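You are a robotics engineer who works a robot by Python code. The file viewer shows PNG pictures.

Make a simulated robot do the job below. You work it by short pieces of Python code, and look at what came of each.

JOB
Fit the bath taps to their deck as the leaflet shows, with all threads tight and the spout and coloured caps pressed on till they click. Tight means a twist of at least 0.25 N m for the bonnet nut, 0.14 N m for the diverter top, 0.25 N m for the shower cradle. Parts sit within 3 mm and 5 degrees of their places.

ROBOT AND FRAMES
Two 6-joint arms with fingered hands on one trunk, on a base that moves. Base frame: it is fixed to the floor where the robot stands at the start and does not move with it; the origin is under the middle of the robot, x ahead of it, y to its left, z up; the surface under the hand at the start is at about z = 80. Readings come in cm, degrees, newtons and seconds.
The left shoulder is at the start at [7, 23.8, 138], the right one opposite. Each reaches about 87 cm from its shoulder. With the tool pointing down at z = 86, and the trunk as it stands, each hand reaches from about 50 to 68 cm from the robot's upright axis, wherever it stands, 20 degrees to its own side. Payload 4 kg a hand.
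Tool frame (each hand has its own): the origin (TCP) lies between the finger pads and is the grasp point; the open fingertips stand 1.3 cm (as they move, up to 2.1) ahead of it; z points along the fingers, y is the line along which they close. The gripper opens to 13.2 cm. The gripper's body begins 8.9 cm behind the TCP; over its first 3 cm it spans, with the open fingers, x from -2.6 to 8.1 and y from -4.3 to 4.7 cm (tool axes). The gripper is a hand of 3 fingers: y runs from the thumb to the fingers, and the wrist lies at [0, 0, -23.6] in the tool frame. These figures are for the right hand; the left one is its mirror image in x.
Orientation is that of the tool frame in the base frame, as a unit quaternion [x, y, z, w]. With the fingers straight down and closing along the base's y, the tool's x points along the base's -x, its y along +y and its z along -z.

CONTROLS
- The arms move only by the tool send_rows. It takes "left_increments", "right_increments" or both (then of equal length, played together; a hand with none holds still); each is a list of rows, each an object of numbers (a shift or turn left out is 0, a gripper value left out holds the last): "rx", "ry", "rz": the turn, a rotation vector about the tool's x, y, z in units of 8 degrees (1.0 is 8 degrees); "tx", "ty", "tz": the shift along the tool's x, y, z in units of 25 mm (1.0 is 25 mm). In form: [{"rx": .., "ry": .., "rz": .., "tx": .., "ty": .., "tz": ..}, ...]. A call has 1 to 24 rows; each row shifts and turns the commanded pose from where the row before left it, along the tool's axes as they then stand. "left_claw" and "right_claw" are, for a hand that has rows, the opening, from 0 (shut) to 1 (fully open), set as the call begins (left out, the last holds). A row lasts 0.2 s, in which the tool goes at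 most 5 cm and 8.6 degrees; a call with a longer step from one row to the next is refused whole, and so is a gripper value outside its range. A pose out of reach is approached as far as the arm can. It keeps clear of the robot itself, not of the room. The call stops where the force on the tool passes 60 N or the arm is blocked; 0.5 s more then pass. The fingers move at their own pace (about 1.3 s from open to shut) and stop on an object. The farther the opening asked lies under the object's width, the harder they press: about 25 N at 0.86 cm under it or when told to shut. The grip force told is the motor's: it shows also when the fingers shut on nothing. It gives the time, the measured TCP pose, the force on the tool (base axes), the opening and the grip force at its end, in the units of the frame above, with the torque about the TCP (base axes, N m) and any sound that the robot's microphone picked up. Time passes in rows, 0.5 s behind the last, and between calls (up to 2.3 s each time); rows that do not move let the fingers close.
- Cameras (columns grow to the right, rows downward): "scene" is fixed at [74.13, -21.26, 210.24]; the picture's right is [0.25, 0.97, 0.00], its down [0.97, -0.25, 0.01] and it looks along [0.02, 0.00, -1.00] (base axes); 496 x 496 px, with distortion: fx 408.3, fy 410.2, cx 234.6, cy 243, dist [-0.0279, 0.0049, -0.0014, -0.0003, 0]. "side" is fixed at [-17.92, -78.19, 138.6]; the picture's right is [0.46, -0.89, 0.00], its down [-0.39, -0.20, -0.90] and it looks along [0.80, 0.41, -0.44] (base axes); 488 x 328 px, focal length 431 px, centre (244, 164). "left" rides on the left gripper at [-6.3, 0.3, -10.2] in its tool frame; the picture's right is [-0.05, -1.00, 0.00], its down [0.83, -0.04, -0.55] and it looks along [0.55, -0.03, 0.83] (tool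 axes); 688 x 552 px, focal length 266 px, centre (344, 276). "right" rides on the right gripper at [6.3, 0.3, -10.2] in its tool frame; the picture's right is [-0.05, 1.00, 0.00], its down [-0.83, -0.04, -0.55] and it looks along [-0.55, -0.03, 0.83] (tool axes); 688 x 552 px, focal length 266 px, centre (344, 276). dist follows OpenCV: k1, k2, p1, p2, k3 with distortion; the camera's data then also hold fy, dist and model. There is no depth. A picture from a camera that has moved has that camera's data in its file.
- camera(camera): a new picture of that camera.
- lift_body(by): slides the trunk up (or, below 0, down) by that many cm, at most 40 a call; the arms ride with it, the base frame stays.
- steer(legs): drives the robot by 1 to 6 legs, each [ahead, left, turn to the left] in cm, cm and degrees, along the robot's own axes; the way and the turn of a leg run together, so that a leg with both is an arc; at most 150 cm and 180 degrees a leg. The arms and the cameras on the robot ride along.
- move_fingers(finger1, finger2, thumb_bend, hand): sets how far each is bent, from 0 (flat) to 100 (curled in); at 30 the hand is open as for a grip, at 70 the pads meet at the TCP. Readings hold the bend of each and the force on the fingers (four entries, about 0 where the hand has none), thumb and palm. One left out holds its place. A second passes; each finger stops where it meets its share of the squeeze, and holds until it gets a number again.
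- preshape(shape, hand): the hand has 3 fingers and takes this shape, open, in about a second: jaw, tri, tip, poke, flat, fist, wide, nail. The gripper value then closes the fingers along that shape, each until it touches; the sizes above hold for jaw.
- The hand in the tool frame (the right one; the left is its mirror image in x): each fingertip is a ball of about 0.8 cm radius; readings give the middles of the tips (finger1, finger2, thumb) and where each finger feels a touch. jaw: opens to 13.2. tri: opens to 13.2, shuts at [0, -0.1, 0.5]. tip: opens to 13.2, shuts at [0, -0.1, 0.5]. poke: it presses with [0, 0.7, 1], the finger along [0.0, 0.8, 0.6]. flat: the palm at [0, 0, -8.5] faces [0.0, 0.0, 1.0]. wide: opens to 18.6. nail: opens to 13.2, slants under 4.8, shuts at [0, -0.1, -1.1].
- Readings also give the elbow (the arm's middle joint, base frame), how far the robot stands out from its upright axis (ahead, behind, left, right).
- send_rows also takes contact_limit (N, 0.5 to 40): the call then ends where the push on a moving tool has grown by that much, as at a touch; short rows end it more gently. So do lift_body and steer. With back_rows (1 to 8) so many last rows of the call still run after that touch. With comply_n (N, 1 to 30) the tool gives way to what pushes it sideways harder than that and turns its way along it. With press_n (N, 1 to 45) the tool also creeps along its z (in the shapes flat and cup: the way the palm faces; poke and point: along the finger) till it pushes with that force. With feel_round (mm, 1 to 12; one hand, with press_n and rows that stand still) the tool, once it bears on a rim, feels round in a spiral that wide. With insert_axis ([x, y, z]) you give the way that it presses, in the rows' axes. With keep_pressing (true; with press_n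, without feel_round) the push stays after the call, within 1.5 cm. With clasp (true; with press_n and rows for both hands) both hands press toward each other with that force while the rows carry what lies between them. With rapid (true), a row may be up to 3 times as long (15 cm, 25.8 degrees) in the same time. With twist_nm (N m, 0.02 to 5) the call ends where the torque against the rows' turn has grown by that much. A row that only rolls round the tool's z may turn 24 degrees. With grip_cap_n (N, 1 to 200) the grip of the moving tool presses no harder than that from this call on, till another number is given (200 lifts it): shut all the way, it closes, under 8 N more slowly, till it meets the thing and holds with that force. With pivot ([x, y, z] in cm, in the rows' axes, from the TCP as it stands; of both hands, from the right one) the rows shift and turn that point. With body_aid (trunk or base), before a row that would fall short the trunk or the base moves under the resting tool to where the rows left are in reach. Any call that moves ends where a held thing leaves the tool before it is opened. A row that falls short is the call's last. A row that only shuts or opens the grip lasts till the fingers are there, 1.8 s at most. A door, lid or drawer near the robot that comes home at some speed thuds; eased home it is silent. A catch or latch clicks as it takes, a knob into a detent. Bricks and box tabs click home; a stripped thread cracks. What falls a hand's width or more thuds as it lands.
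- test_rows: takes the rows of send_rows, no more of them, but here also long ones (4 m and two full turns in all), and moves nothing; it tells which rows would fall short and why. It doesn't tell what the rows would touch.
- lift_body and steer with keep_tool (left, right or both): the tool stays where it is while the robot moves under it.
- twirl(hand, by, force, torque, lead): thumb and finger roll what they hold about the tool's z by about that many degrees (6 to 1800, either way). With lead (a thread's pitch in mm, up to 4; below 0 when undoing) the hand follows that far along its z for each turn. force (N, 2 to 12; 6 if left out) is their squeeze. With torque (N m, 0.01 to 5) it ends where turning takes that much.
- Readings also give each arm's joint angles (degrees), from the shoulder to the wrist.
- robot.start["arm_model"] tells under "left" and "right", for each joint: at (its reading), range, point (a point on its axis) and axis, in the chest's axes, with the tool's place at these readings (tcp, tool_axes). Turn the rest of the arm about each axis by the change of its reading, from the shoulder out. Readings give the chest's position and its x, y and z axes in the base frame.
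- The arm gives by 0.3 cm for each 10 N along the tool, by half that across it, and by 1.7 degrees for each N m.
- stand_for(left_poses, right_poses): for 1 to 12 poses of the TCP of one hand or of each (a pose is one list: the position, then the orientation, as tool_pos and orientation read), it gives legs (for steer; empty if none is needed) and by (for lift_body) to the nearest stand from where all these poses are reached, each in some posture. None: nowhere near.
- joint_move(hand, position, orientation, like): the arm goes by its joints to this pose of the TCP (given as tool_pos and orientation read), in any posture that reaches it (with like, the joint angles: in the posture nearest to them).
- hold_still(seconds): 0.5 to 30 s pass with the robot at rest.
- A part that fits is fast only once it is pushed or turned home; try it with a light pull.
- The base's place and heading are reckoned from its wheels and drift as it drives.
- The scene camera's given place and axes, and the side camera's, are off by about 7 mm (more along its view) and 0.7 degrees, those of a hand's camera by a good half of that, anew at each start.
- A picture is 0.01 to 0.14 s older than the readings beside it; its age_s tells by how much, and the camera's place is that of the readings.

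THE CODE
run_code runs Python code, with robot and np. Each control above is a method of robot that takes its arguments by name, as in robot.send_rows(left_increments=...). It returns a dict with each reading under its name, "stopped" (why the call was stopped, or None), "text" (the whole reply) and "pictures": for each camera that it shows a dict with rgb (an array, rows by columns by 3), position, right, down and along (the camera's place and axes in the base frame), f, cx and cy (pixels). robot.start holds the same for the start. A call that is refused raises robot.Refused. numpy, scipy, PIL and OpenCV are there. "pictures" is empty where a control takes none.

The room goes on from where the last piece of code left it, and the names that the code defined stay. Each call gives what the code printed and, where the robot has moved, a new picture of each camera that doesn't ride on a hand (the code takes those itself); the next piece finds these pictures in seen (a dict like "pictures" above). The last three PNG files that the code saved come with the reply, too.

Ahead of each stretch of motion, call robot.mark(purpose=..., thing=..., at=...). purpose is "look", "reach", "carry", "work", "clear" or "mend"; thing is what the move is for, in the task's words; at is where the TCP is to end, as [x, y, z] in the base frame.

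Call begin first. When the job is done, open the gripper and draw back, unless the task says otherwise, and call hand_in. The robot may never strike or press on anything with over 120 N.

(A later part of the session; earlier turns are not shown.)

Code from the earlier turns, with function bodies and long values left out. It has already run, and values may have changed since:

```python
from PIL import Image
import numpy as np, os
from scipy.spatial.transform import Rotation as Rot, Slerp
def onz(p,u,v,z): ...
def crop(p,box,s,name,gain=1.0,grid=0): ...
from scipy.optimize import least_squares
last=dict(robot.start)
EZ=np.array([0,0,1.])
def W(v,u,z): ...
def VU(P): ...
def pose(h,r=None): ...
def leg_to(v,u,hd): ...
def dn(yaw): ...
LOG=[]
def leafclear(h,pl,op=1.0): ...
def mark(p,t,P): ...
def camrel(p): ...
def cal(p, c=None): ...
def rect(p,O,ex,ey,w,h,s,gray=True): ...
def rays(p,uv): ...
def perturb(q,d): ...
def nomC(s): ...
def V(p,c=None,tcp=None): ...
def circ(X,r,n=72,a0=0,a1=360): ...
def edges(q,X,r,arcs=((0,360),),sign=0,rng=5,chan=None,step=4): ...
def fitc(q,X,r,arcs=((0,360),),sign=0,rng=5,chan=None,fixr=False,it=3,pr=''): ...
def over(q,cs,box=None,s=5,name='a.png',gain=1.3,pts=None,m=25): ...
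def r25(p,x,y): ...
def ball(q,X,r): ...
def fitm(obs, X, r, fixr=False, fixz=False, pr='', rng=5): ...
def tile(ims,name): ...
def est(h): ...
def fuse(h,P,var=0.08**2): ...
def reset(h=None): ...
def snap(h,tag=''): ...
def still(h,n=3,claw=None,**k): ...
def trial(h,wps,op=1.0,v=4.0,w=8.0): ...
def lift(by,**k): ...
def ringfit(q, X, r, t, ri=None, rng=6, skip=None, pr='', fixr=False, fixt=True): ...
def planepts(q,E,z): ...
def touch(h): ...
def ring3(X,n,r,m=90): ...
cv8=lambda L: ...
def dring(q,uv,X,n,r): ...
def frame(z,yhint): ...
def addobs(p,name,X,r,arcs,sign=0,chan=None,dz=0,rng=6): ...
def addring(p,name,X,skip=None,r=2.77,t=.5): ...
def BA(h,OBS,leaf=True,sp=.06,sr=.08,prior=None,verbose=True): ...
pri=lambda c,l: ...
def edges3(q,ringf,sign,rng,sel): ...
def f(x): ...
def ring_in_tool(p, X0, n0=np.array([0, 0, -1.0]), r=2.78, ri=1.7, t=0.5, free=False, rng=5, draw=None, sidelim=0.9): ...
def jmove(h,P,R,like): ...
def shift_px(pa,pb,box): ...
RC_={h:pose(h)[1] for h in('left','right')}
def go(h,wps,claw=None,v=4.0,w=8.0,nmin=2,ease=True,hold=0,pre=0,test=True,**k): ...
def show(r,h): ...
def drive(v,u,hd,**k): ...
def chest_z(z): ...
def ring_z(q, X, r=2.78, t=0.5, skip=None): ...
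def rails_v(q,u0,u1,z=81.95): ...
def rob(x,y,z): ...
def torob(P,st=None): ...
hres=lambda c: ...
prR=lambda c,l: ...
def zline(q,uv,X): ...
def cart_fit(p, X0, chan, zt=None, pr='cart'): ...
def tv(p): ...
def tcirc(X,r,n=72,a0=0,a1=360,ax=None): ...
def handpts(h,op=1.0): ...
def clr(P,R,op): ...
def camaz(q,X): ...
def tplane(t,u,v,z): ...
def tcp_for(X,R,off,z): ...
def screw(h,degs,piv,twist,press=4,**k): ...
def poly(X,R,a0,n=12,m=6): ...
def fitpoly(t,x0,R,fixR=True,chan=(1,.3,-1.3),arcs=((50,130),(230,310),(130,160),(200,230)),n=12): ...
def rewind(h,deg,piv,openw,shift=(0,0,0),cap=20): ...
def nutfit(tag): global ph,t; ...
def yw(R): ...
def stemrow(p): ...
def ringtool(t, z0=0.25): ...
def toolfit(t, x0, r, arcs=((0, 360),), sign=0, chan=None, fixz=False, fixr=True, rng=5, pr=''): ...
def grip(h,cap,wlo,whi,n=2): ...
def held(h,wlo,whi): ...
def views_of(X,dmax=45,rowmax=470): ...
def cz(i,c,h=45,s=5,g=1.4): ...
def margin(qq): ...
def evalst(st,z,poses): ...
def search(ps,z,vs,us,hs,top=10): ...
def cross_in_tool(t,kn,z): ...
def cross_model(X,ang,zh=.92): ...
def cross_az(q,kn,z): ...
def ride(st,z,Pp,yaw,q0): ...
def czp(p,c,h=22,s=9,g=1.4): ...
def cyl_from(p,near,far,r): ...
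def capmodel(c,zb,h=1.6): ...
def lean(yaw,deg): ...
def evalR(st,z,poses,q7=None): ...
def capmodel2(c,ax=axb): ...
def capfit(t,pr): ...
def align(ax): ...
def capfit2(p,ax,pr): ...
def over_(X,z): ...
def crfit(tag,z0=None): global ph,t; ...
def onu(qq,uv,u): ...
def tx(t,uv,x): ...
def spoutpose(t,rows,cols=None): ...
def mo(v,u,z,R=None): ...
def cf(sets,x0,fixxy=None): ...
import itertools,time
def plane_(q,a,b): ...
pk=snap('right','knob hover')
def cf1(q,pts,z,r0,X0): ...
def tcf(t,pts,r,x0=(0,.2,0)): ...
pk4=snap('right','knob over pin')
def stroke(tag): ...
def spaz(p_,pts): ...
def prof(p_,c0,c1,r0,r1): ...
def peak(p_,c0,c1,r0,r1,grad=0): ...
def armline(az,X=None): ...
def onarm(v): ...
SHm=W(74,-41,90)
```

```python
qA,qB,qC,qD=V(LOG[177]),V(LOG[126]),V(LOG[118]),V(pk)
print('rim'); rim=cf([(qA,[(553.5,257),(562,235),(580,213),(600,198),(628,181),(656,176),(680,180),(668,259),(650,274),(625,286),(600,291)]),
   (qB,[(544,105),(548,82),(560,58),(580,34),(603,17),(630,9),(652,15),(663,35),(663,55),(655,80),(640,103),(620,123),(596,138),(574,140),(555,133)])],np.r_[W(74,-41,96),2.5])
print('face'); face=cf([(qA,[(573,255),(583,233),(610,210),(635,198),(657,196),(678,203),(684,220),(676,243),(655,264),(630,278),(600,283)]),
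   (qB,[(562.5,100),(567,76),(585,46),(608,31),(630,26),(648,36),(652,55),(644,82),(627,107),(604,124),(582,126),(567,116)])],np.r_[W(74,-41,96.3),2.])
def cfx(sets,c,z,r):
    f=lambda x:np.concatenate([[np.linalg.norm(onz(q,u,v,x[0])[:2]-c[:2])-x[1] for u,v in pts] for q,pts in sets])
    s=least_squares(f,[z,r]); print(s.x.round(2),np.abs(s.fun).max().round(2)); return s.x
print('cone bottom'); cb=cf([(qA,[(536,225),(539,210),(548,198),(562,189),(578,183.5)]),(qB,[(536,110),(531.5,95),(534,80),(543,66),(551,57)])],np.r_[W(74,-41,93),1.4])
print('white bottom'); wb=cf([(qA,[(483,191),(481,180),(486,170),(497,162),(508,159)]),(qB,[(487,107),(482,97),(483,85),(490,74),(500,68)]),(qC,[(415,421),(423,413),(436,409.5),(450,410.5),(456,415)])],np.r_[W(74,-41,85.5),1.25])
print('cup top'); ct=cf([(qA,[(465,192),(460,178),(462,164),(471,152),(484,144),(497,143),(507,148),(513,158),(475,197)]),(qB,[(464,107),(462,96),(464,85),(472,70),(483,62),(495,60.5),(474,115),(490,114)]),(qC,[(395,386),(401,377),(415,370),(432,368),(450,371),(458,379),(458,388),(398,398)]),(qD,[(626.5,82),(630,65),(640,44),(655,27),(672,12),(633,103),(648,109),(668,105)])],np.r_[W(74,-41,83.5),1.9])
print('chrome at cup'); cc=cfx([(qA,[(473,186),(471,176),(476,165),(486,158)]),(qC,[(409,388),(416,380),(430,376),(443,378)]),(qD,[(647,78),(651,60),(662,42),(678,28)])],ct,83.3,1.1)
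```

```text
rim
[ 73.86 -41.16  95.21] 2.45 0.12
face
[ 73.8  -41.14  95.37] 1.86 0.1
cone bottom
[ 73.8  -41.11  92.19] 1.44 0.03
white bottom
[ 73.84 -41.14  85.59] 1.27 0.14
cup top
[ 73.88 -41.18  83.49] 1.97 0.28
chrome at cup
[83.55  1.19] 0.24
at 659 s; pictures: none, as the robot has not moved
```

```python
SA=W(73.84,-41.15,0); CR=W(63.12,-12.9,0)
poses=[(SA+EZ*z,dn(-110)) for z in(91.5,100)]+[(W(69,-28,102.5),dn(-100))]+[(CR+EZ*z,dn(-90)) for z in(103,96.7)]
res=[]
for v,u,hd,z in itertools.product((7.7,11),(-24,-20.3,-16),(20,25,30,35),(143.25,149)):
    m,o=evalR((v,u,hd),z,poses); res.append((float(m),v,u,hd,z,o))
res.sort(reverse=True)
for r_ in res[:8]: print(r_)
print()
for r_ in res:
    if r_[1]==7.7 and r_[2]==-20.3: print(r_)
```

```text
(6.3, 7.7, -24, 35, 149, [[12.0, 34.0, 0.0, 61.0, 34.0, -78.0, 39.0], [8.0, 42.0, 0.0, 78.0, 42.0, -89.0, 47.0], [13.0, 25.0, 0.0, 90.0, 25.0, -103.0, 45.0], [20.0, -2.0, 0.0, 87.0, -2.0, -107.0, 35.0], [19.0, -1.0, 0.0, 78.0, -1.0, -97.0, 35.0]])
(6.1, 7.7, -20.3, 35, 149, [[10.0, 38.0, 0.0, 60.0, 39.0, -76.0, 36.0], [5.0, 48.0, 0.0, 77.0, 48.0, -86.0, 45.0], [9.0, 31.0, 0.0, 92.0, 32.0, -101.0, 46.0], [16.0, 3.0, 0.0, 93.0, 3.0, -109.0, 35.0], [15.0, 3.0, 0.0, 83.0, 3.0, -98.0, 35.0]])
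(6.0, 7.7, -16, 30, 149, [[16.0, 36.0, 0.0, 53.0, 35.0, -76.0, 29.0], [11.0, 44.0, 0.0, 71.0, 43.0, -88.0, 37.0], [12.0, 29.0, 0.0, 90.0, 29.0, -102.0, 40.0], [16.0, 2.0, 0.0, 93.0, 2.0, -109.0, 30.0], [14.0, 2.0, 0.0, 84.0, 2.0, -98.0, 30.0]])
(5.5, 7.7, -16, 35, 149, [[7.0, 42.0, 0.0, 57.0, 44.0, -74.0, 33.0], [0.0, 54.0, 0.0, 75.0, 55.0, -81.0, 43.0], [4.0, 40.0, 0.0, 93.0, 40.0, -97.0, 47.0], [12.0, 10.0, 0.0, 98.0, 11.0, -109.0, 36.0], [10.0, 9.0, 0.0, 88.0, 9.0, -99.0, 35.0]])
(4.3, 11, -20.3, 35, 149, [[1.0, 40.0, 0.0, 70.0, 42.0, -76.0, 42.0], [-4.0, 52.0, 0.0, 86.0, 52.0, -83.0, 52.0], [3.0, 32.0, 0.0, 100.0, 33.0, -102.0, 50.0], [11.0, 0.0, 0.0, 99.0, 0.0, -111.0, 35.0], [10.0, 0.0, 0.0, 90.0, 0.0, -100.0, 35.0]])
(4.2, 11, -16, 30, 149, [[7.0, 38.0, 0.0, 65.0, 38.0, -77.0, 35.0], [2.0, 47.0, 0.0, 81.0, 48.0, -86.0, 43.0], [6.0, 30.0, 0.0, 97.0, 31.0, -102.0, 44.0], [11.0, -1.0, 0.0, 100.0, -1.0, -111.0, 30.0], [9.0, -1.0, 0.0, 90.0, -1.0, -100.0, 30.0]])
(4.1, 7.7, -20.3, 30, 149, [[18.0, 31.0, 0.0, 55.0, 30.0, -78.0, 32.0], [14.0, 38.0, 0.0, 73.0, 37.0, -91.0, 40.0], [16.0, 22.0, 0.0, 88.0, 22.0, -104.0, 39.0], [20.0, -4.0, 0.0, 87.0, -4.0, -107.0, 30.0], [18.0, -3.0, 0.0, 78.0, -3.0, -97.0, 31.0]])
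(3.8, 11, -16, 35, 149, [[-2.0, 45.0, 0.0, 68.0, 48.0, -73.0, 39.0], [-10.0, 59.0, 0.0, 84.0, 60.0, -77.0, 50.0], [-2.0, 42.0, 0.0, 101.0, 42.0, -96.0, 52.0], [7.0, 8.0, 0.0, 104.0, 8.0, -111.0, 37.0], [5.0, 6.0, 0.0, 95.0, 7.0, -100.0, 36.0]])

(6.1, 7.7, -20.3, 35, 149, [[10.0, 38.0, 0.0, 60.0, 39.0, -76.0, 36.0], [5.0, 48.0, 0.0, 77.0, 48.0, -86.0, 45.0], [9.0, 31.0, 0.0, 92.0, 32.0, -101.0, 46.0], [16.0, 3.0, 0.0, 93.0, 3.0, -109.0, 35.0], [15.0, 3.0, 0.0, 83.0, 3.0, -98.0, 35.0]])
(4.1, 7.7, -20.3, 30, 149, [[18.0, 31.0, 0.0, 55.0, 30.0, -78.0, 32.0], [14.0, 38.0, 0.0, 73.0, 37.0, -91.0, 40.0], [16.0, 22.0, 0.0, 88.0, 22.0, -104.0, 39.0], [20.0, -4.0, 0.0, 87.0, -4.0, -107.0, 30.0], [18.0, -3.0, 0.0, 78.0, -3.0, -97.0, 31.0]])
(-2.3, 7.7, -20.3, 25, 149, [[26.0, 25.0, 0.0, 49.0, 23.0, -78.0, 29.0], [22.0, 30.0, 0.0, 68.0, 27.0, -93.0, 34.0], [21.0, 14.0, 0.0, 83.0, 13.0, -104.0, 33.0], [23.0, -10.0, 0.0, 82.0, -10.0, -105.0, 27.0], [22.0, -9.0, 0.0, 72.0, -8.0, -94.0, 28.0]])
(-3.3, 7.7, -20.3, 25, 143.25, [[23.0, 28.0, 0.0, 63.0, 26.0, -89.0, 33.0], [23.0, 33.0, 0.0, 77.0, 31.0, -102.0, 38.0], [24.0, 15.0, 0.0, 90.0, 15.0, -113.0, 35.0], [26.0, -11.0, 0.0, 88.0, -11.0, -114.0, 25.0], [23.0, -10.0, 0.0, 81.0, -10.0, -104.0, 27.0]])
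(-7.9, 7.7, -20.3, 20, 149, [[33.0, 19.0, 0.0, 41.0, 16.0, -76.0, 26.0], [29.0, 22.0, 0.0, 63.0, 19.0, -93.0, 30.0], [26.0, 6.0, 0.0, 77.0, 6.0, -103.0, 29.0], [26.0, -16.0, 0.0, 75.0, -15.0, -102.0, 24.0], [26.0, -14.0, 0.0, 65.0, -13.0, -91.0, 26.0]])
(-8.1, 7.7, -20.3, 30, 143.25, [[15.0, 36.0, 0.0, 68.0, 35.0, -87.0, 37.0], [14.0, 43.0, 0.0, 81.0, 42.0, -98.0, 44.0], [18.0, 25.0, 0.0, 94.0, 25.0, -112.0, 42.0], [22.0, -4.0, 0.0, 93.0, -5.0, -115.0, 30.0], [20.0, -4.0, 0.0, 87.0, -4.0, -106.0, 30.0]])
(-9.4, 7.7, -20.3, 20, 143.25, [[29.0, 21.0, 0.0, 57.0, 18.0, -89.0, 29.0], [30.0, 24.0, 0.0, 71.0, 22.0, -103.0, 32.0], [28.0, 7.0, 0.0, 84.0, 6.0, -113.0, 29.0], [28.0, -17.0, 0.0, 82.0, -16.0, -111.0, 23.0], [26.0, -16.0, 0.0, 75.0, -14.0, -101.0, 24.0]])
(-15.4, 7.7, -20.3, 35, 143.25, [[6.0, 44.0, 0.0, 72.0, 45.0, -83.0, 42.0], [3.0, 55.0, 0.0, 85.0, 55.0, -90.0, 51.0], [11.0, 36.0, 0.0, 99.0, 37.0, -108.0, 50.0], [18.0, 4.0, 0.0, 98.0, 5.0, -115.0, 36.0], [16.0, 3.0, 0.0, 92.0, 3.0, -108.0, 35.0]])
at 659 s; pictures: none, as the robot has not moved
```

```python
P,R=est('right')
mark('clear','diverter top',P+EZ*5.7)
r=still('right',2,claw=7.6/13.2,grip_cap_n=20)
r=lift(5.7)
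pk13=snap('right','knob released'); Image.fromarray(pk13['rgb']).save('a.png')
Ph=SA+EZ*101
mark('reach','hand shower',Ph)
r=drive(7.9,-20.3,33)
pc=snap('right','cradle from above'); Image.fromarray(pc['rgb']).save('b.png'); show(last,'right')
```

```text
t=660.4 right vu=[63.09 10.11 97.45] yaw=-100.7 z=[ 0.006 -0.011 -1.   ] F=[-0.4, 0.1, 0.0] M=[0.0, 0.0, 0.01] w=7.57 g=0.2 q=[33.4, -1.8, 0.0, 67.2, -2.1, -100.8, 61.1]
    stops so far: 1
   tips [[1.24, 4.56, 0.5], [-1.17, 4.58, 0.48], [0.03, -4.71, 0.49]] ff [0.0, 0.1, 0.0, 0.0, 0.0, 0.1]
chest [2.93, -21.48, 149.01] None L [ 11.5    31.723 106.91 ] R [ 63.174  10.114 102.98 ]
base [  7.735 -20.408] 33.03 None [2.85, -21.54, 148.98] L [ 26.277  28.646 106.88 ] R [ 69.371  -7.016 103.   ]
t=663.2 right vu=[ 69.37  -7.02 103.  ] yaw=-117.3 z=[ 0.004 -0.012 -1.   ] F=[0.4, -0.3, 0.2] M=[-0.03, 0.02, 0.0] w=7.57 g=0.2 q=[33.4, -1.8, 0.0, 67.4, -2.1, -100.9, 61.1]
    stops so far: 1
at 663 s; pictures: scene, side, a.png, b.png
```

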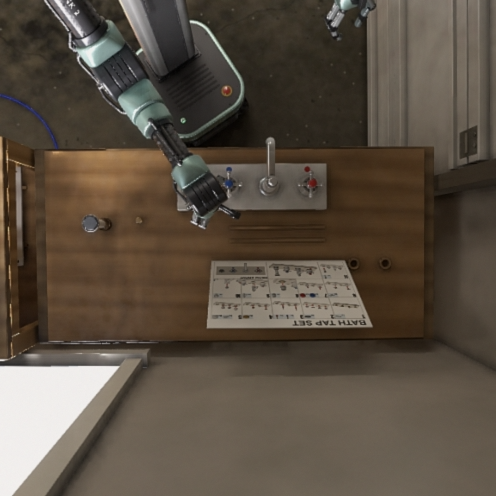

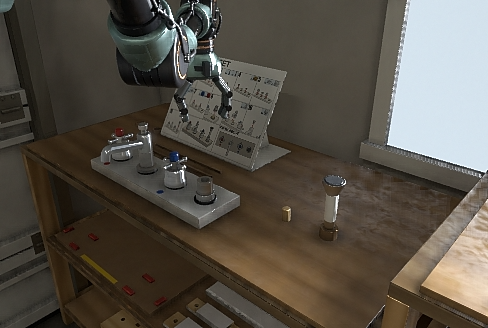

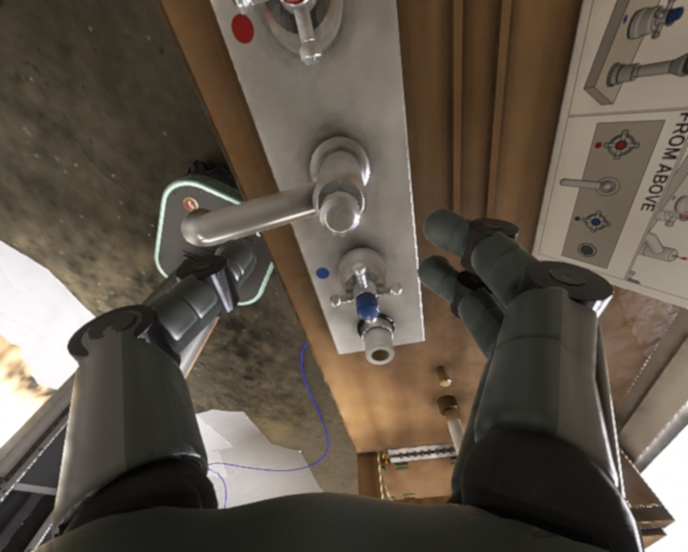

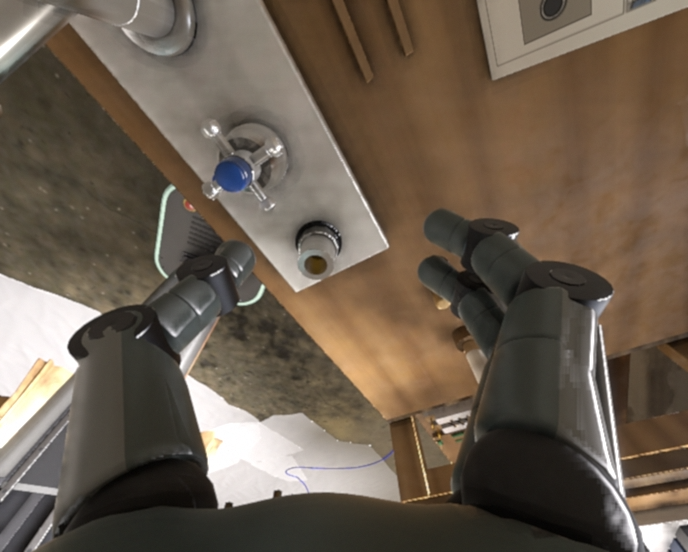

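```python
qc_=V(pc)
Xc,rc=fitm([(qc_,((0,360),),1)],W(63.12,-12.9,89.65),1.2,fixz=True,pr='bore',rng=4)
over(qc_,[circ(Xc,rc),circ(Xc,1.8)],s=8,name='b.png')
Rs=dn(-112); Ph=tcp_for(SA,Rs,[0,.1,0],100.0)
mark('reach','hand shower',Ph)
r=go('right',[(W(72,-25,102.6),dn(-115)),(W(73.6,-38.5,101.6),dn(-112.5)),(Ph,Rs)],v=4,w=8)
ph1=snap('right','shower hover'); qh=V(ph1)
over(qh,[circ(SA+EZ*95.21,2.45),circ(SA+EZ*95.37,1.86),circ(SA+EZ*83.5,1.97)],s=5,name='a.png')
```

```text
bore vu [ 62.98 -13.26  89.65] r 1.181 inl 90 / 90 rms 0.009
t=666.3 right vu=[ 73.7  -41.11  99.73] yaw=-112.2 z=[-0.005  0.003 -1.   ] F=[-0.6, -0.3, 0.4] M=[-0.01, 0.0, 0.01] w=7.57 g=0.1 q=[7.3, 44.8, 0.0, 77.2, 44.7, -88.2, 46.3]
    stops so far: 1
   rows 10 err [-0.04  0.01 -0.27] [ 0.26  0.26 -0.24]
at 666 s; pictures: scene, side, b.png, a.png
```

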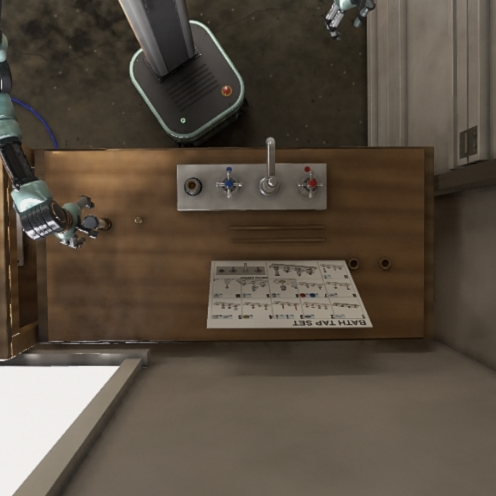

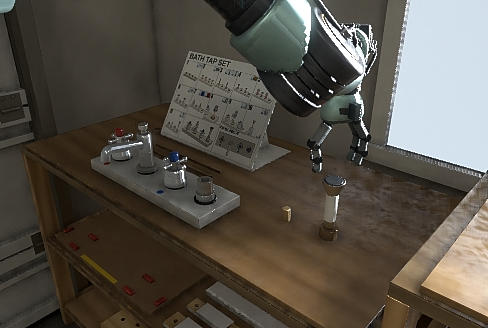

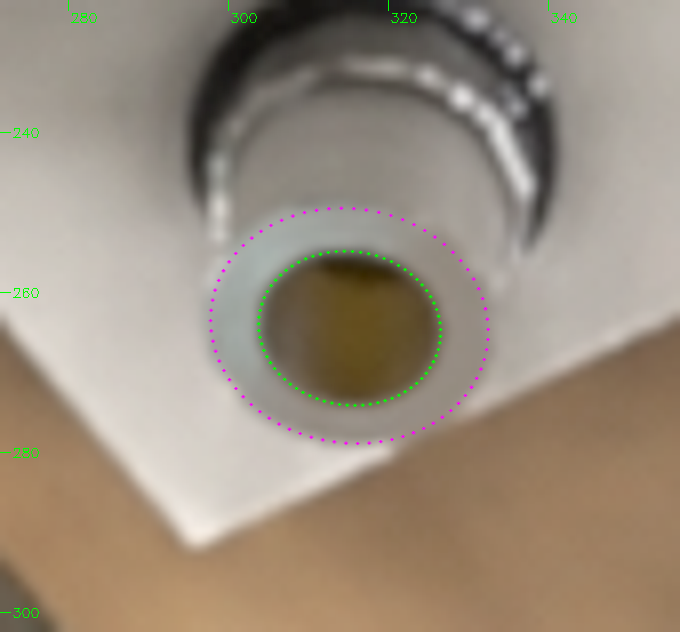

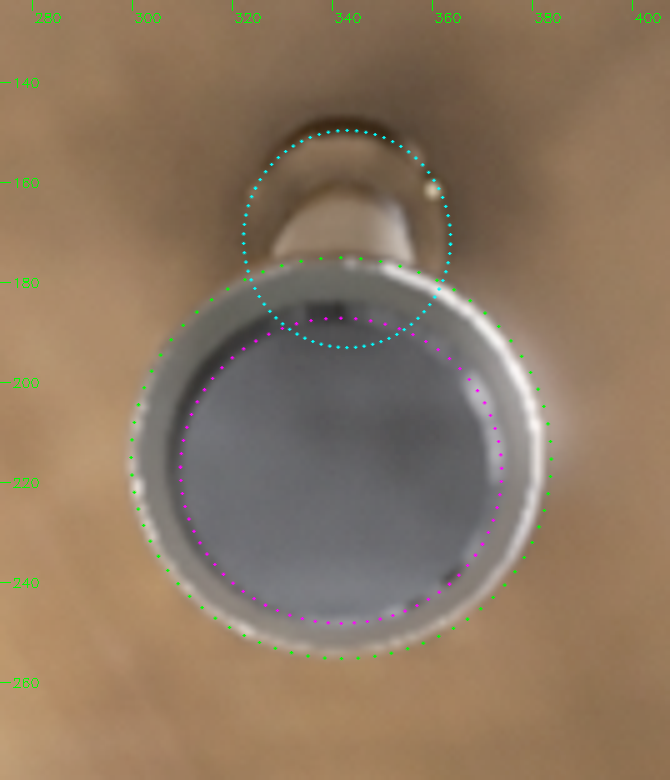

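```python
SA2=SA+Rs.apply([0.02,-0.05,0])*[1,1,0]
Pg=tcp_for(SA2,Rs,[0,.05,0],91.4)
mark('reach','hand shower',Pg)
r=go('right',[(Pg,Rs)],v=1.5,contact_limit=5)
ph2=snap('right','shower low'); qh2=V(ph2); Image.fromarray(ph2['rgb']).save('b.png')
over(qh2,[circ(SA2+EZ*95.21,2.45),circ(SA2+EZ*92.19,1.44),circ(SA2+EZ*85.59,1.27),circ(SA2+EZ*83.5,1.97)],s=3,name='a.png')
```

```text
t=670.2 right vu=[ 73.72 -40.75  91.44] yaw=-112.2 z=[-0.005  0.003 -1.   ] F=[0.4, -0.1, 0.2] M=[0.02, -0.01, 0.02] w=7.57 g=0.0 q=[12.1, 35.8, 0.0, 60.4, 36.1, -78.0, 38.0]
    stops so far: 1
   rows 7 err [-0.03  0.34  0.04] [ 0.26  0.26 -0.24]
at 670 s; pictures: scene, side, b.png, a.png
```

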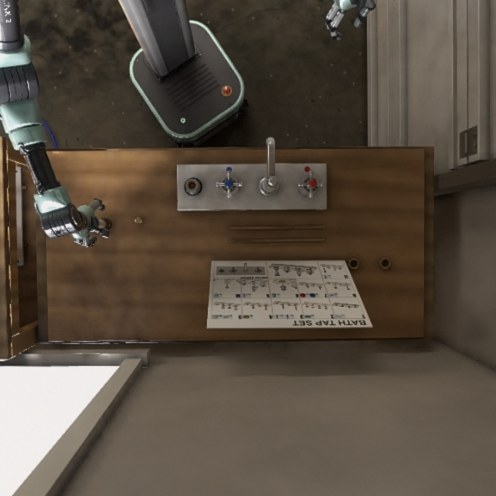

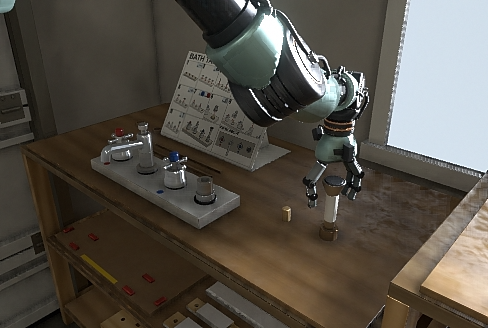

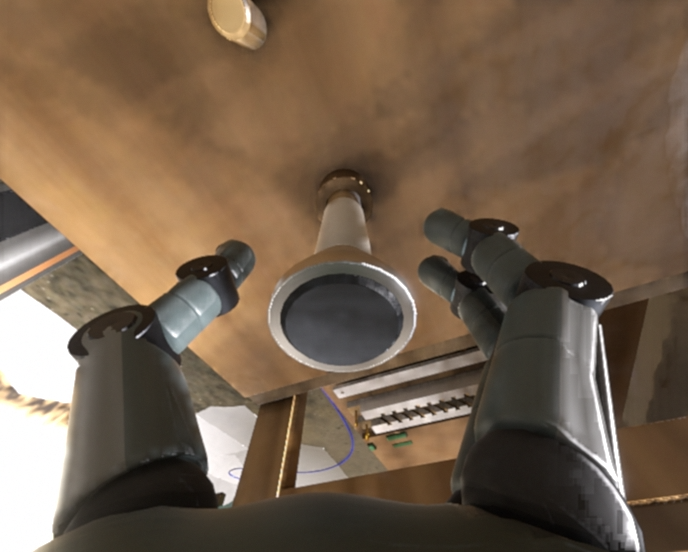

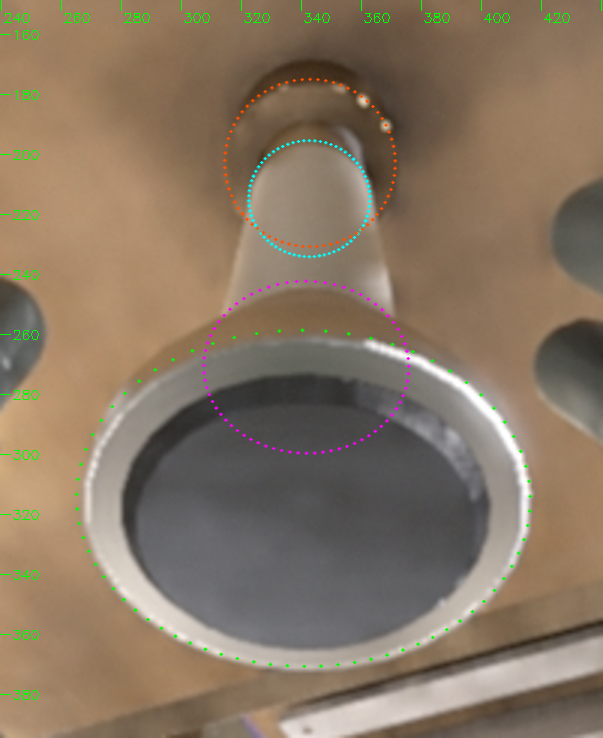

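```python
th2=tv(ph2)
a0=toolfit(th2,[0,0,-3.8],2.42,arcs=((0,360),),sign=-1,pr='rim')
a1=toolfit(th2,[0,0,-3.8],2.42,arcs=((0,360),),sign=-1,fixz=True,fixr=False,pr='rim z fixed')
crop(ph2,(305,160,385,260),8,'a.png',1.3,10)
```

```text
rim tool [-0.17  0.21 -3.86  2.42] n 90 med 0.015
rim z fixed tool [-0.23  0.2  -3.8   2.44] n 90 med 0.015
at 670 s; pictures: a.png
```

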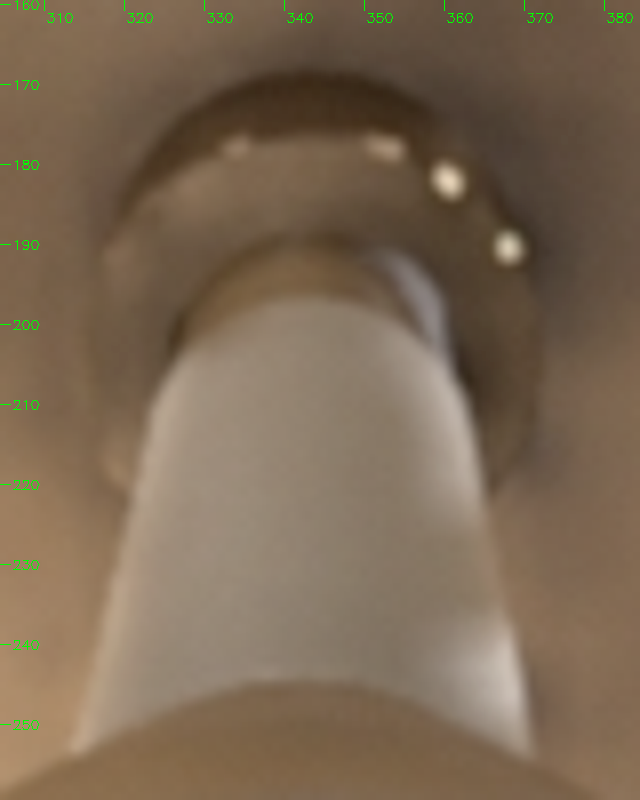

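```python
P,R=est('right'); R=RC_['right']; Pn=P+R.apply([-0.14,0.16,0])
mark('reach','hand shower',Pn)
r=go('right',[(Pn,R)],claw=3.6/13.2,nmin=1,ease=False,grip_cap_n=7)
r=grip('right',7,1.2,2.9)
r=grip('right',22,1.2,2.9,n=2)
ph3=snap('right','shower grip'); th3=tv(ph3)
a0=toolfit(th3,[0,0,-3.8],2.42,arcs=((0,360),),sign=-1,pr='rim')
tile([crop(ph2,(250,160,440,380),3,None,1.2,20),crop(ph3,(250,160,440,380),3,None,1.2,20)],'a.png')
```

```text
t=671.0 right vu=[ 73.76 -41.01  91.4 ] yaw=-112.2 z=[-0.005  0.003 -1.   ] F=[0.2, 0.3, -0.2] M=[-0.01, 0.01, 0.01] w=4.44 g=4.6 q=[12.2, 36.0, 0.0, 60.0, 36.3, -77.8, 37.8]
    stops so far: 1
   rows 1 err [-0.03  0.07 -0.01] [ 0.18  0.18 -0.17]
t=672.9 right vu=[ 73.76 -40.99  91.39] yaw=-112.2 z=[-0.005  0.003 -1.   ] F=[-0.9, -0.2, -0.1] M=[0.02, 0.0, 0.02] w=1.86 g=6.4 q=[12.2, 35.9, 0.0, 60.0, 36.3, -77.8, 37.8]
    stops so far: 1
   tips [[1.24, 1.84, 0.53], [-1.16, 1.85, 0.55], [0.0, -1.82, 0.47]] ff [2.1, 2.9, 0.1, 0.0, 5.2, 0.1]
    ['right_touch: [[0.77, 1.33, 0.48], [-0.84, 1.35, 0.47], [0.0, -1.12, 0.37]]']
t=673.9 right vu=[ 73.78 -41.    91.36] yaw=-112.1 z=[-0.004  0.005 -1.   ] F=[0.3, -0.1, -0.5] M=[-0.03, -0.05, 0.03] w=1.82 g=15.4 q=[12.2, 35.9, 0.0, 60.0, 36.2, -77.8, 37.8]
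    stops so far: 1
   tips [[1.18, 1.74, 0.55], [-1.16, 1.85, 0.55], [-0.02, -1.56, 0.43]] ff [8.3, 8.9, 0.0, 0.0, 16.8, 0.1]
    ['right_touch: [[0.87, 1.22, 0.41], [-0.86, 1.33, 0.5], [-0.05, -1.05, 0.42]]']
rim tool [ 0.08  0.25 -4.04  2.42] n 60 med 0.013
at 674 s; pictures: scene, side, a.png
```

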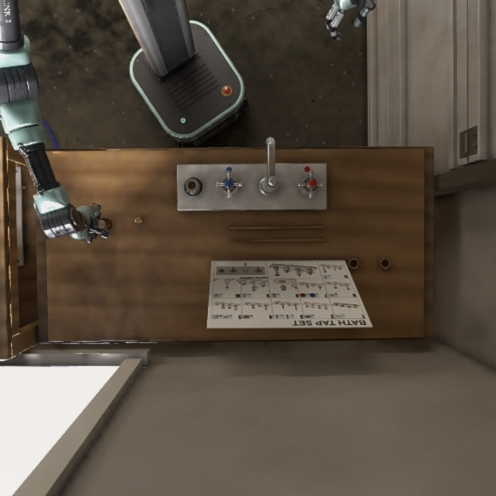

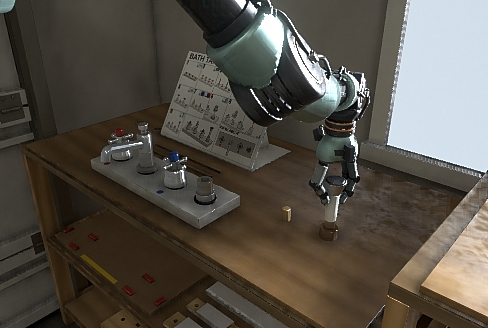

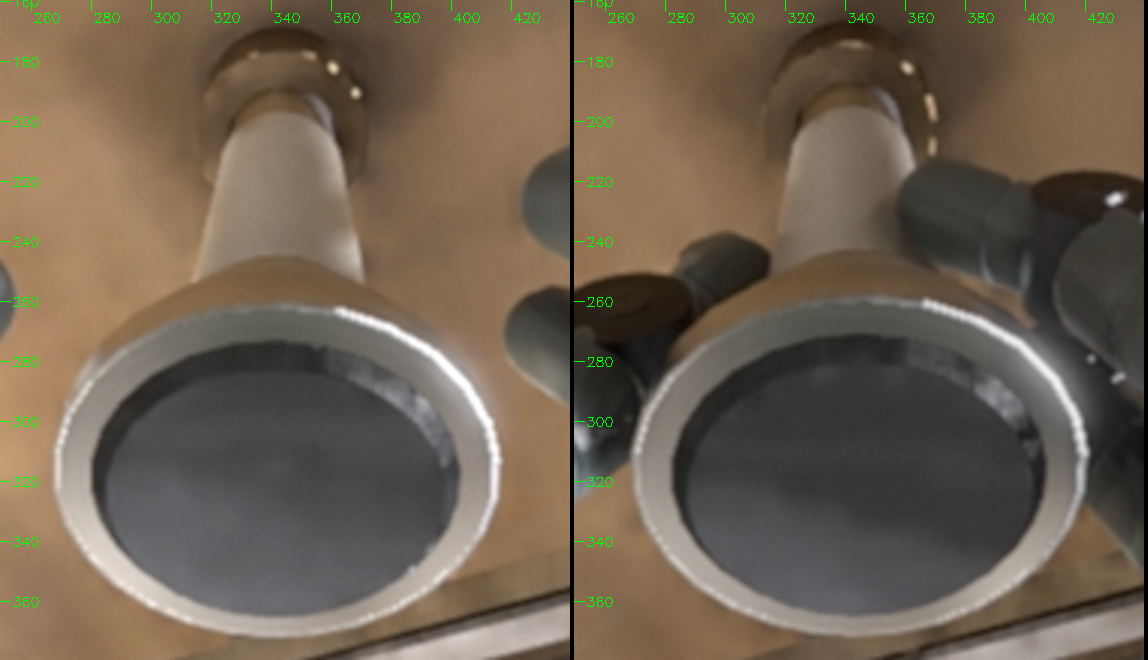

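```python
held('right',1.2,2.9)
P,R=est('right'); R=RC_['right']; zg_sh=pose('right')[0][2]
CR2=Xc*[1,1,0]
Rc=dn(-78); Pc_=CR2-Rc.apply([3.0,0.15,0])*[1,1,0]+EZ*102.0
mark('carry','hand shower',CR2+EZ*96.6)
r=go('right',[(P+EZ*3.2,R)],v=1.0,ease=True)
ph4=snap('right','shower lifted'); held('right',1.2,2.9)
tile([crop(ph3,(250,140,440,380),3,None,1.2,20),crop(ph4,(250,140,440,380),3,None,1.2,20)],'a.png')
crop(seen['side'],(300,140,365,250),8,'b.png',1.4,10)
```

```text
t=675.3 right vu=[ 73.97 -41.13  94.59] yaw=-112.1 z=[-0.004  0.005 -1.   ] F=[0.1, -0.7, -2.3] M=[0.0, 0.0, 0.02] w=1.82 g=21.7 q=[10.0, 39.2, 0.0, 67.3, 39.2, -82.3, 41.0]
    stops so far: 1
   rows 5 err [ 0.18 -0.06  0.04] [ 0.23  0.08 -0.07]
at 675 s; pictures: scene, side, a.png, b.png
```

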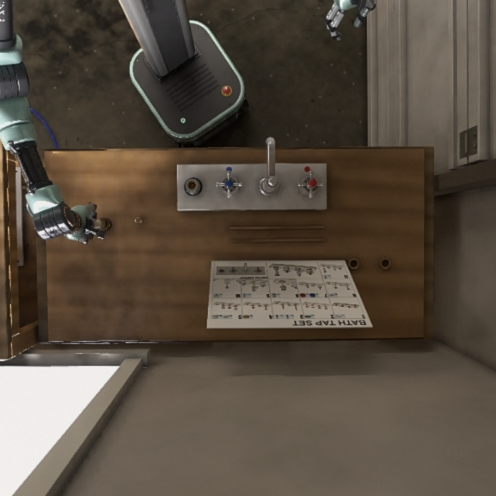

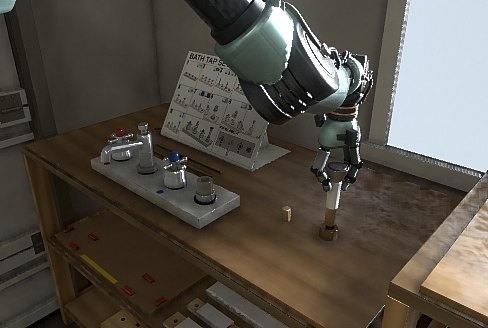

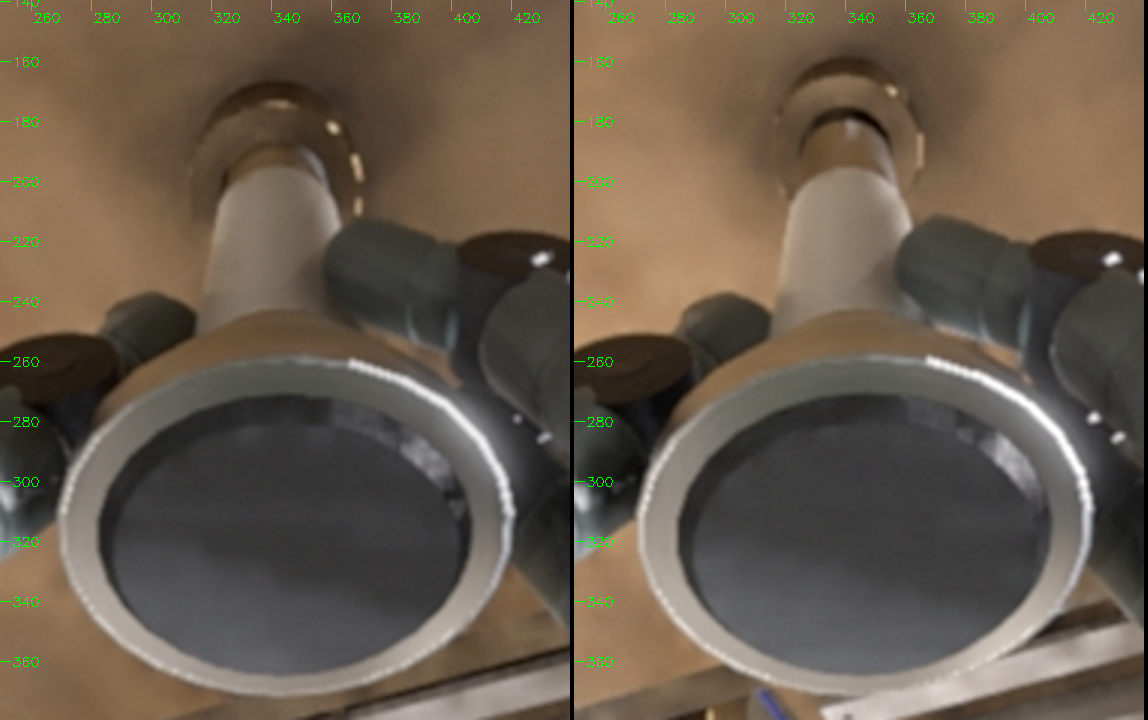

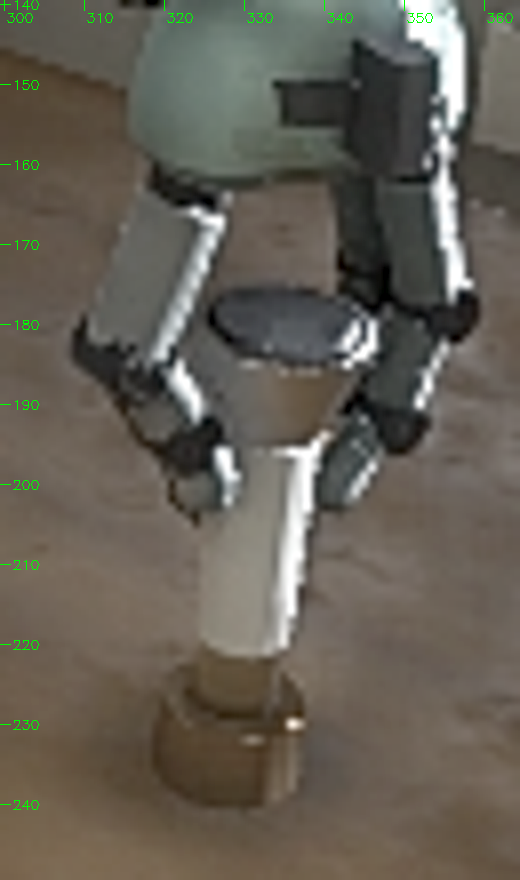

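```python
P,R=est('right'); R=RC_['right']
r=go('right',[(P+EZ*2.2,R),(W(71.8,-36,100.4),dn(-103)),(W(66,-23,101.9),dn(-85)),(Pc_,Rc)],v=3,w=6)
held('right',1.2,2.9)
ph5=snap('right','shower near cradle'); qh5=V(ph5); th5=tv(ph5); Image.fromarray(ph5['rgb']).save('b.png')
over(qh5,[circ(Xc,1.18),circ(Xc,1.8)],box=(300,120,390,260),s=7,name='a.png')
```

```text
t=678.2 right vu=[ 63.45 -16.54 102.1 ] yaw=-77.8 z=[-0.    -0.004 -1.   ] F=[0.7, 0.1, -2.0] M=[-0.01, 0.05, 0.03] w=1.82 g=22.1 q=[14.2, 5.6, 0.0, 94.3, 5.5, -108.5, 21.4]
    stops so far: 1
   rows 12 err [-0.01 -0.31  0.1 ] [-0.24  0.09  0.2 ]
at 678 s; pictures: scene, side, b.png, a.png
```

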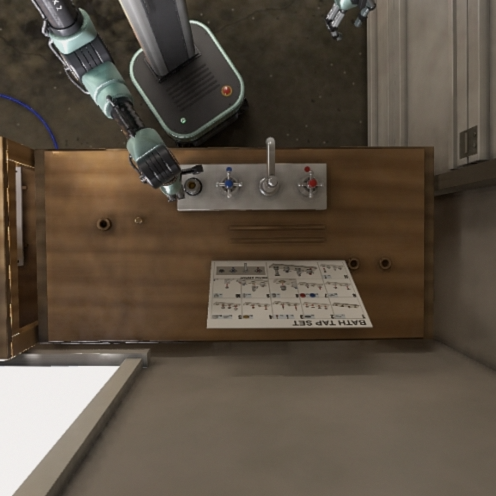

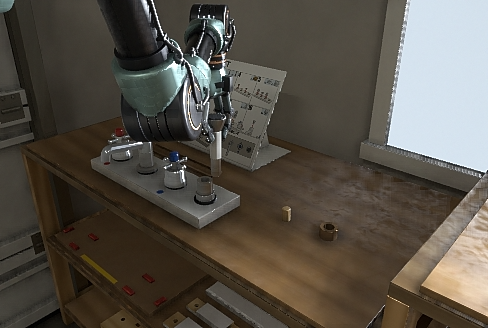

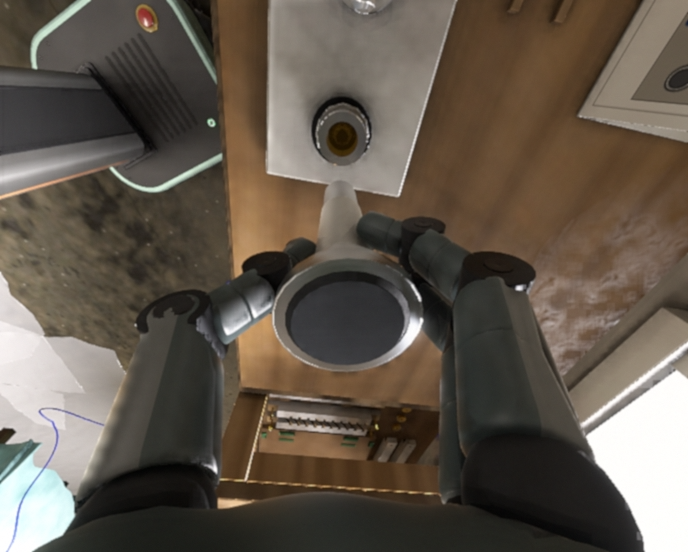

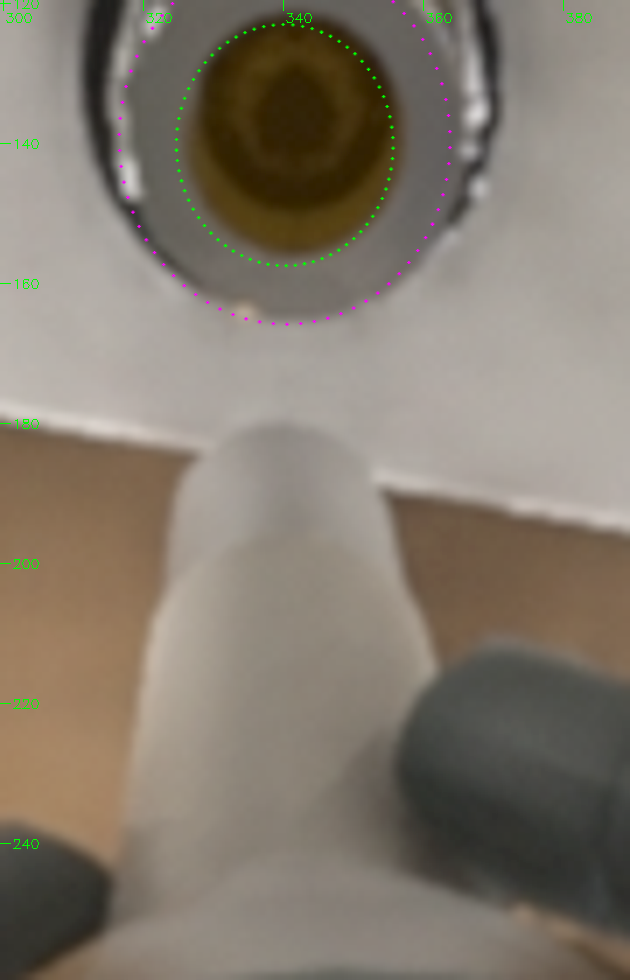

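```python
Xc2,rc2=fitm([(qh5,((0,360),),1,(0,0,1))],Xc,1.18,fixz=True,pr='bore',rng=4)
Xc3,rc3=fitm([(qh5,((0,360),),1,(0,0,1)),(qc_,((0,360),),1,(0,0,1))],Xc,1.18,pr='bore both',rng=4)
P,R=est('right'); print('bore tool',R.inv().apply(Xc2-P).round(2))
zb_=zg_sh-81.2
b0=toolfit(th5,[0,0,zb_],1.1,arcs=((-75,75),),sign=1,fixz=True,fixr=False,pr='bottom',rng=3)
b1=toolfit(th5,[0,0,zb_],1.1,arcs=((-75,75),),sign=1,fixz=True,fixr=True,pr='bottom r1.1',rng=3)
r0=toolfit(th5,[0,0.3,-3.9],2.42,arcs=((100,260),),sign=-1,fixz=True,pr='rim')
r1=toolfit(th5,[0,0.3,-3.9],2.0,arcs=((0,360),),sign=1,fixz=True,fixr=False,pr='face')
r2=toolfit(th2,[-.15,0.2,-3.85],2.0,arcs=((0,360),),sign=1,fixz=True,fixr=False,pr='face before')
def tc(x): a=np.radians(np.arange(0,360,5)); return x[:3]+x[3]*np.c_[np.cos(a),np.sin(a),0*a]
over(th5,[tc(b0),tc(b1),tc(r0),tc(r1)],s=5,name='a.png')
```

```text
bore vu [ 63.07 -13.14  89.65] r 1.177 inl 90 / 90 rms 0.019
bore both vu [ 63.08 -13.12  89.92] r 1.161 inl 180 / 180 rms 0.016
bore tool [ 3.36  0.31 12.38]
bottom tool [-0.22  0.01 10.16  1.15] n 27 med 0.002
bottom r1.1 tool [-0.17  0.01 10.16  1.1 ] n 28 med 0.0
rim tool [-0.11  0.32 -3.9   2.42] n 40 med 0.013
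face tool [-0.1   0.36 -3.9   2.02] n 80 med 0.025
face before tool [-0.18  0.19 -3.85  2.01] n 88 med 0.014
at 678 s; pictures: a.png
```

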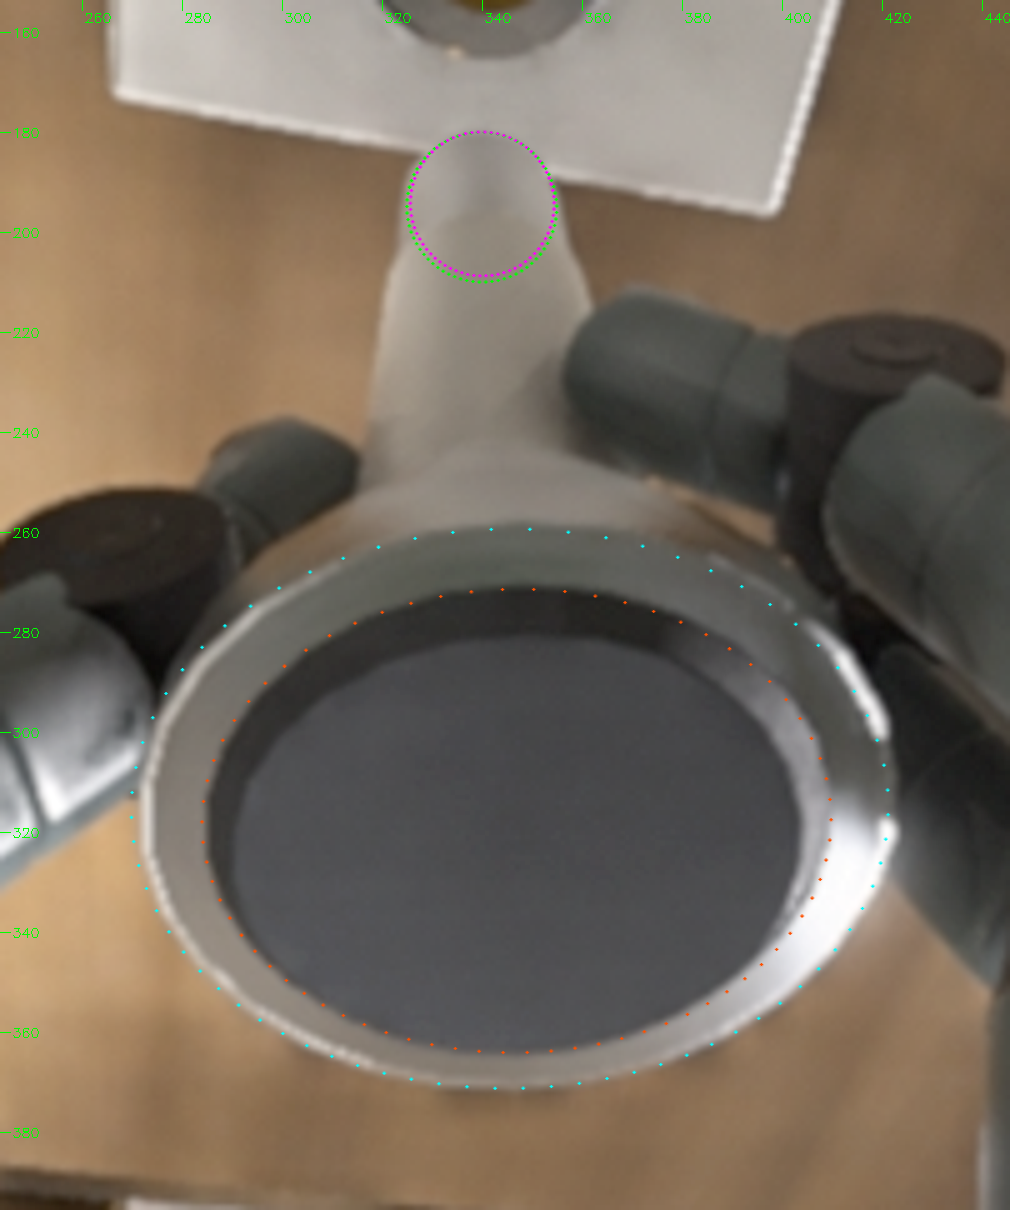

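```python
bt=np.array([-0.14,0.01,10.1]); ax=bt-np.array([-0.1,0.34,-3.9]); ax/=np.linalg.norm(ax)
Ra=Rot.align_vectors([[0,0,1.]],[ax])[0]     # takes the shower's axis onto the tool's z
Rp=Rc*Ra; print(VU(Rp.apply(ax)).round(3))
Pp=np.r_[Xc2[:2],89.7+0.7]-Rp.apply(bt); print(VU(Pp))
r=go('right',[(Pp+EZ*.7-Rc.apply([0.9,0,0]),Rp),(Pp,Rp)],v=.9,w=3)
ph6=snap('right','shower over cradle'); qh6=V(ph6); th6=tv(ph6)
b1=toolfit(th6,[0,0,zb_],1.1,arcs=((-75,75),),sign=0,fixz=True,fixr=True,pr='bottom r1.1',rng=2)
over(qh6,[circ(Xc2,1.18),circ(Xc2,1.8)],box=(305,150,380,230),s=11,name='a.png'); crop(ph6,(305,150,380,230),11,'b.png',1.2,10)
```

```text
[-0. -0. -1.]
[ 62.802 -13.087 100.497]
t=679.9 right vu=[ 62.72 -12.93 100.57] yaw=-77.8 z=[ 0.023  0.014 -1.   ] F=[0.3, -0.4, -1.2] M=[0.03, -0.02, 0.03] w=1.82 g=22.1 q=[14.5, -0.3, 0.0, 90.9, -0.4, -103.9, 21.0]
    stops so far: 1
   rows 6 err [-0.08  0.16  0.07] [ 0.35 -0.11  0.2 ]
bottom r1.1 tool [-0.16 -0.02 10.16  1.1 ] n 38 med 0.018
at 680 s; pictures: scene, side, a.png, b.png
```

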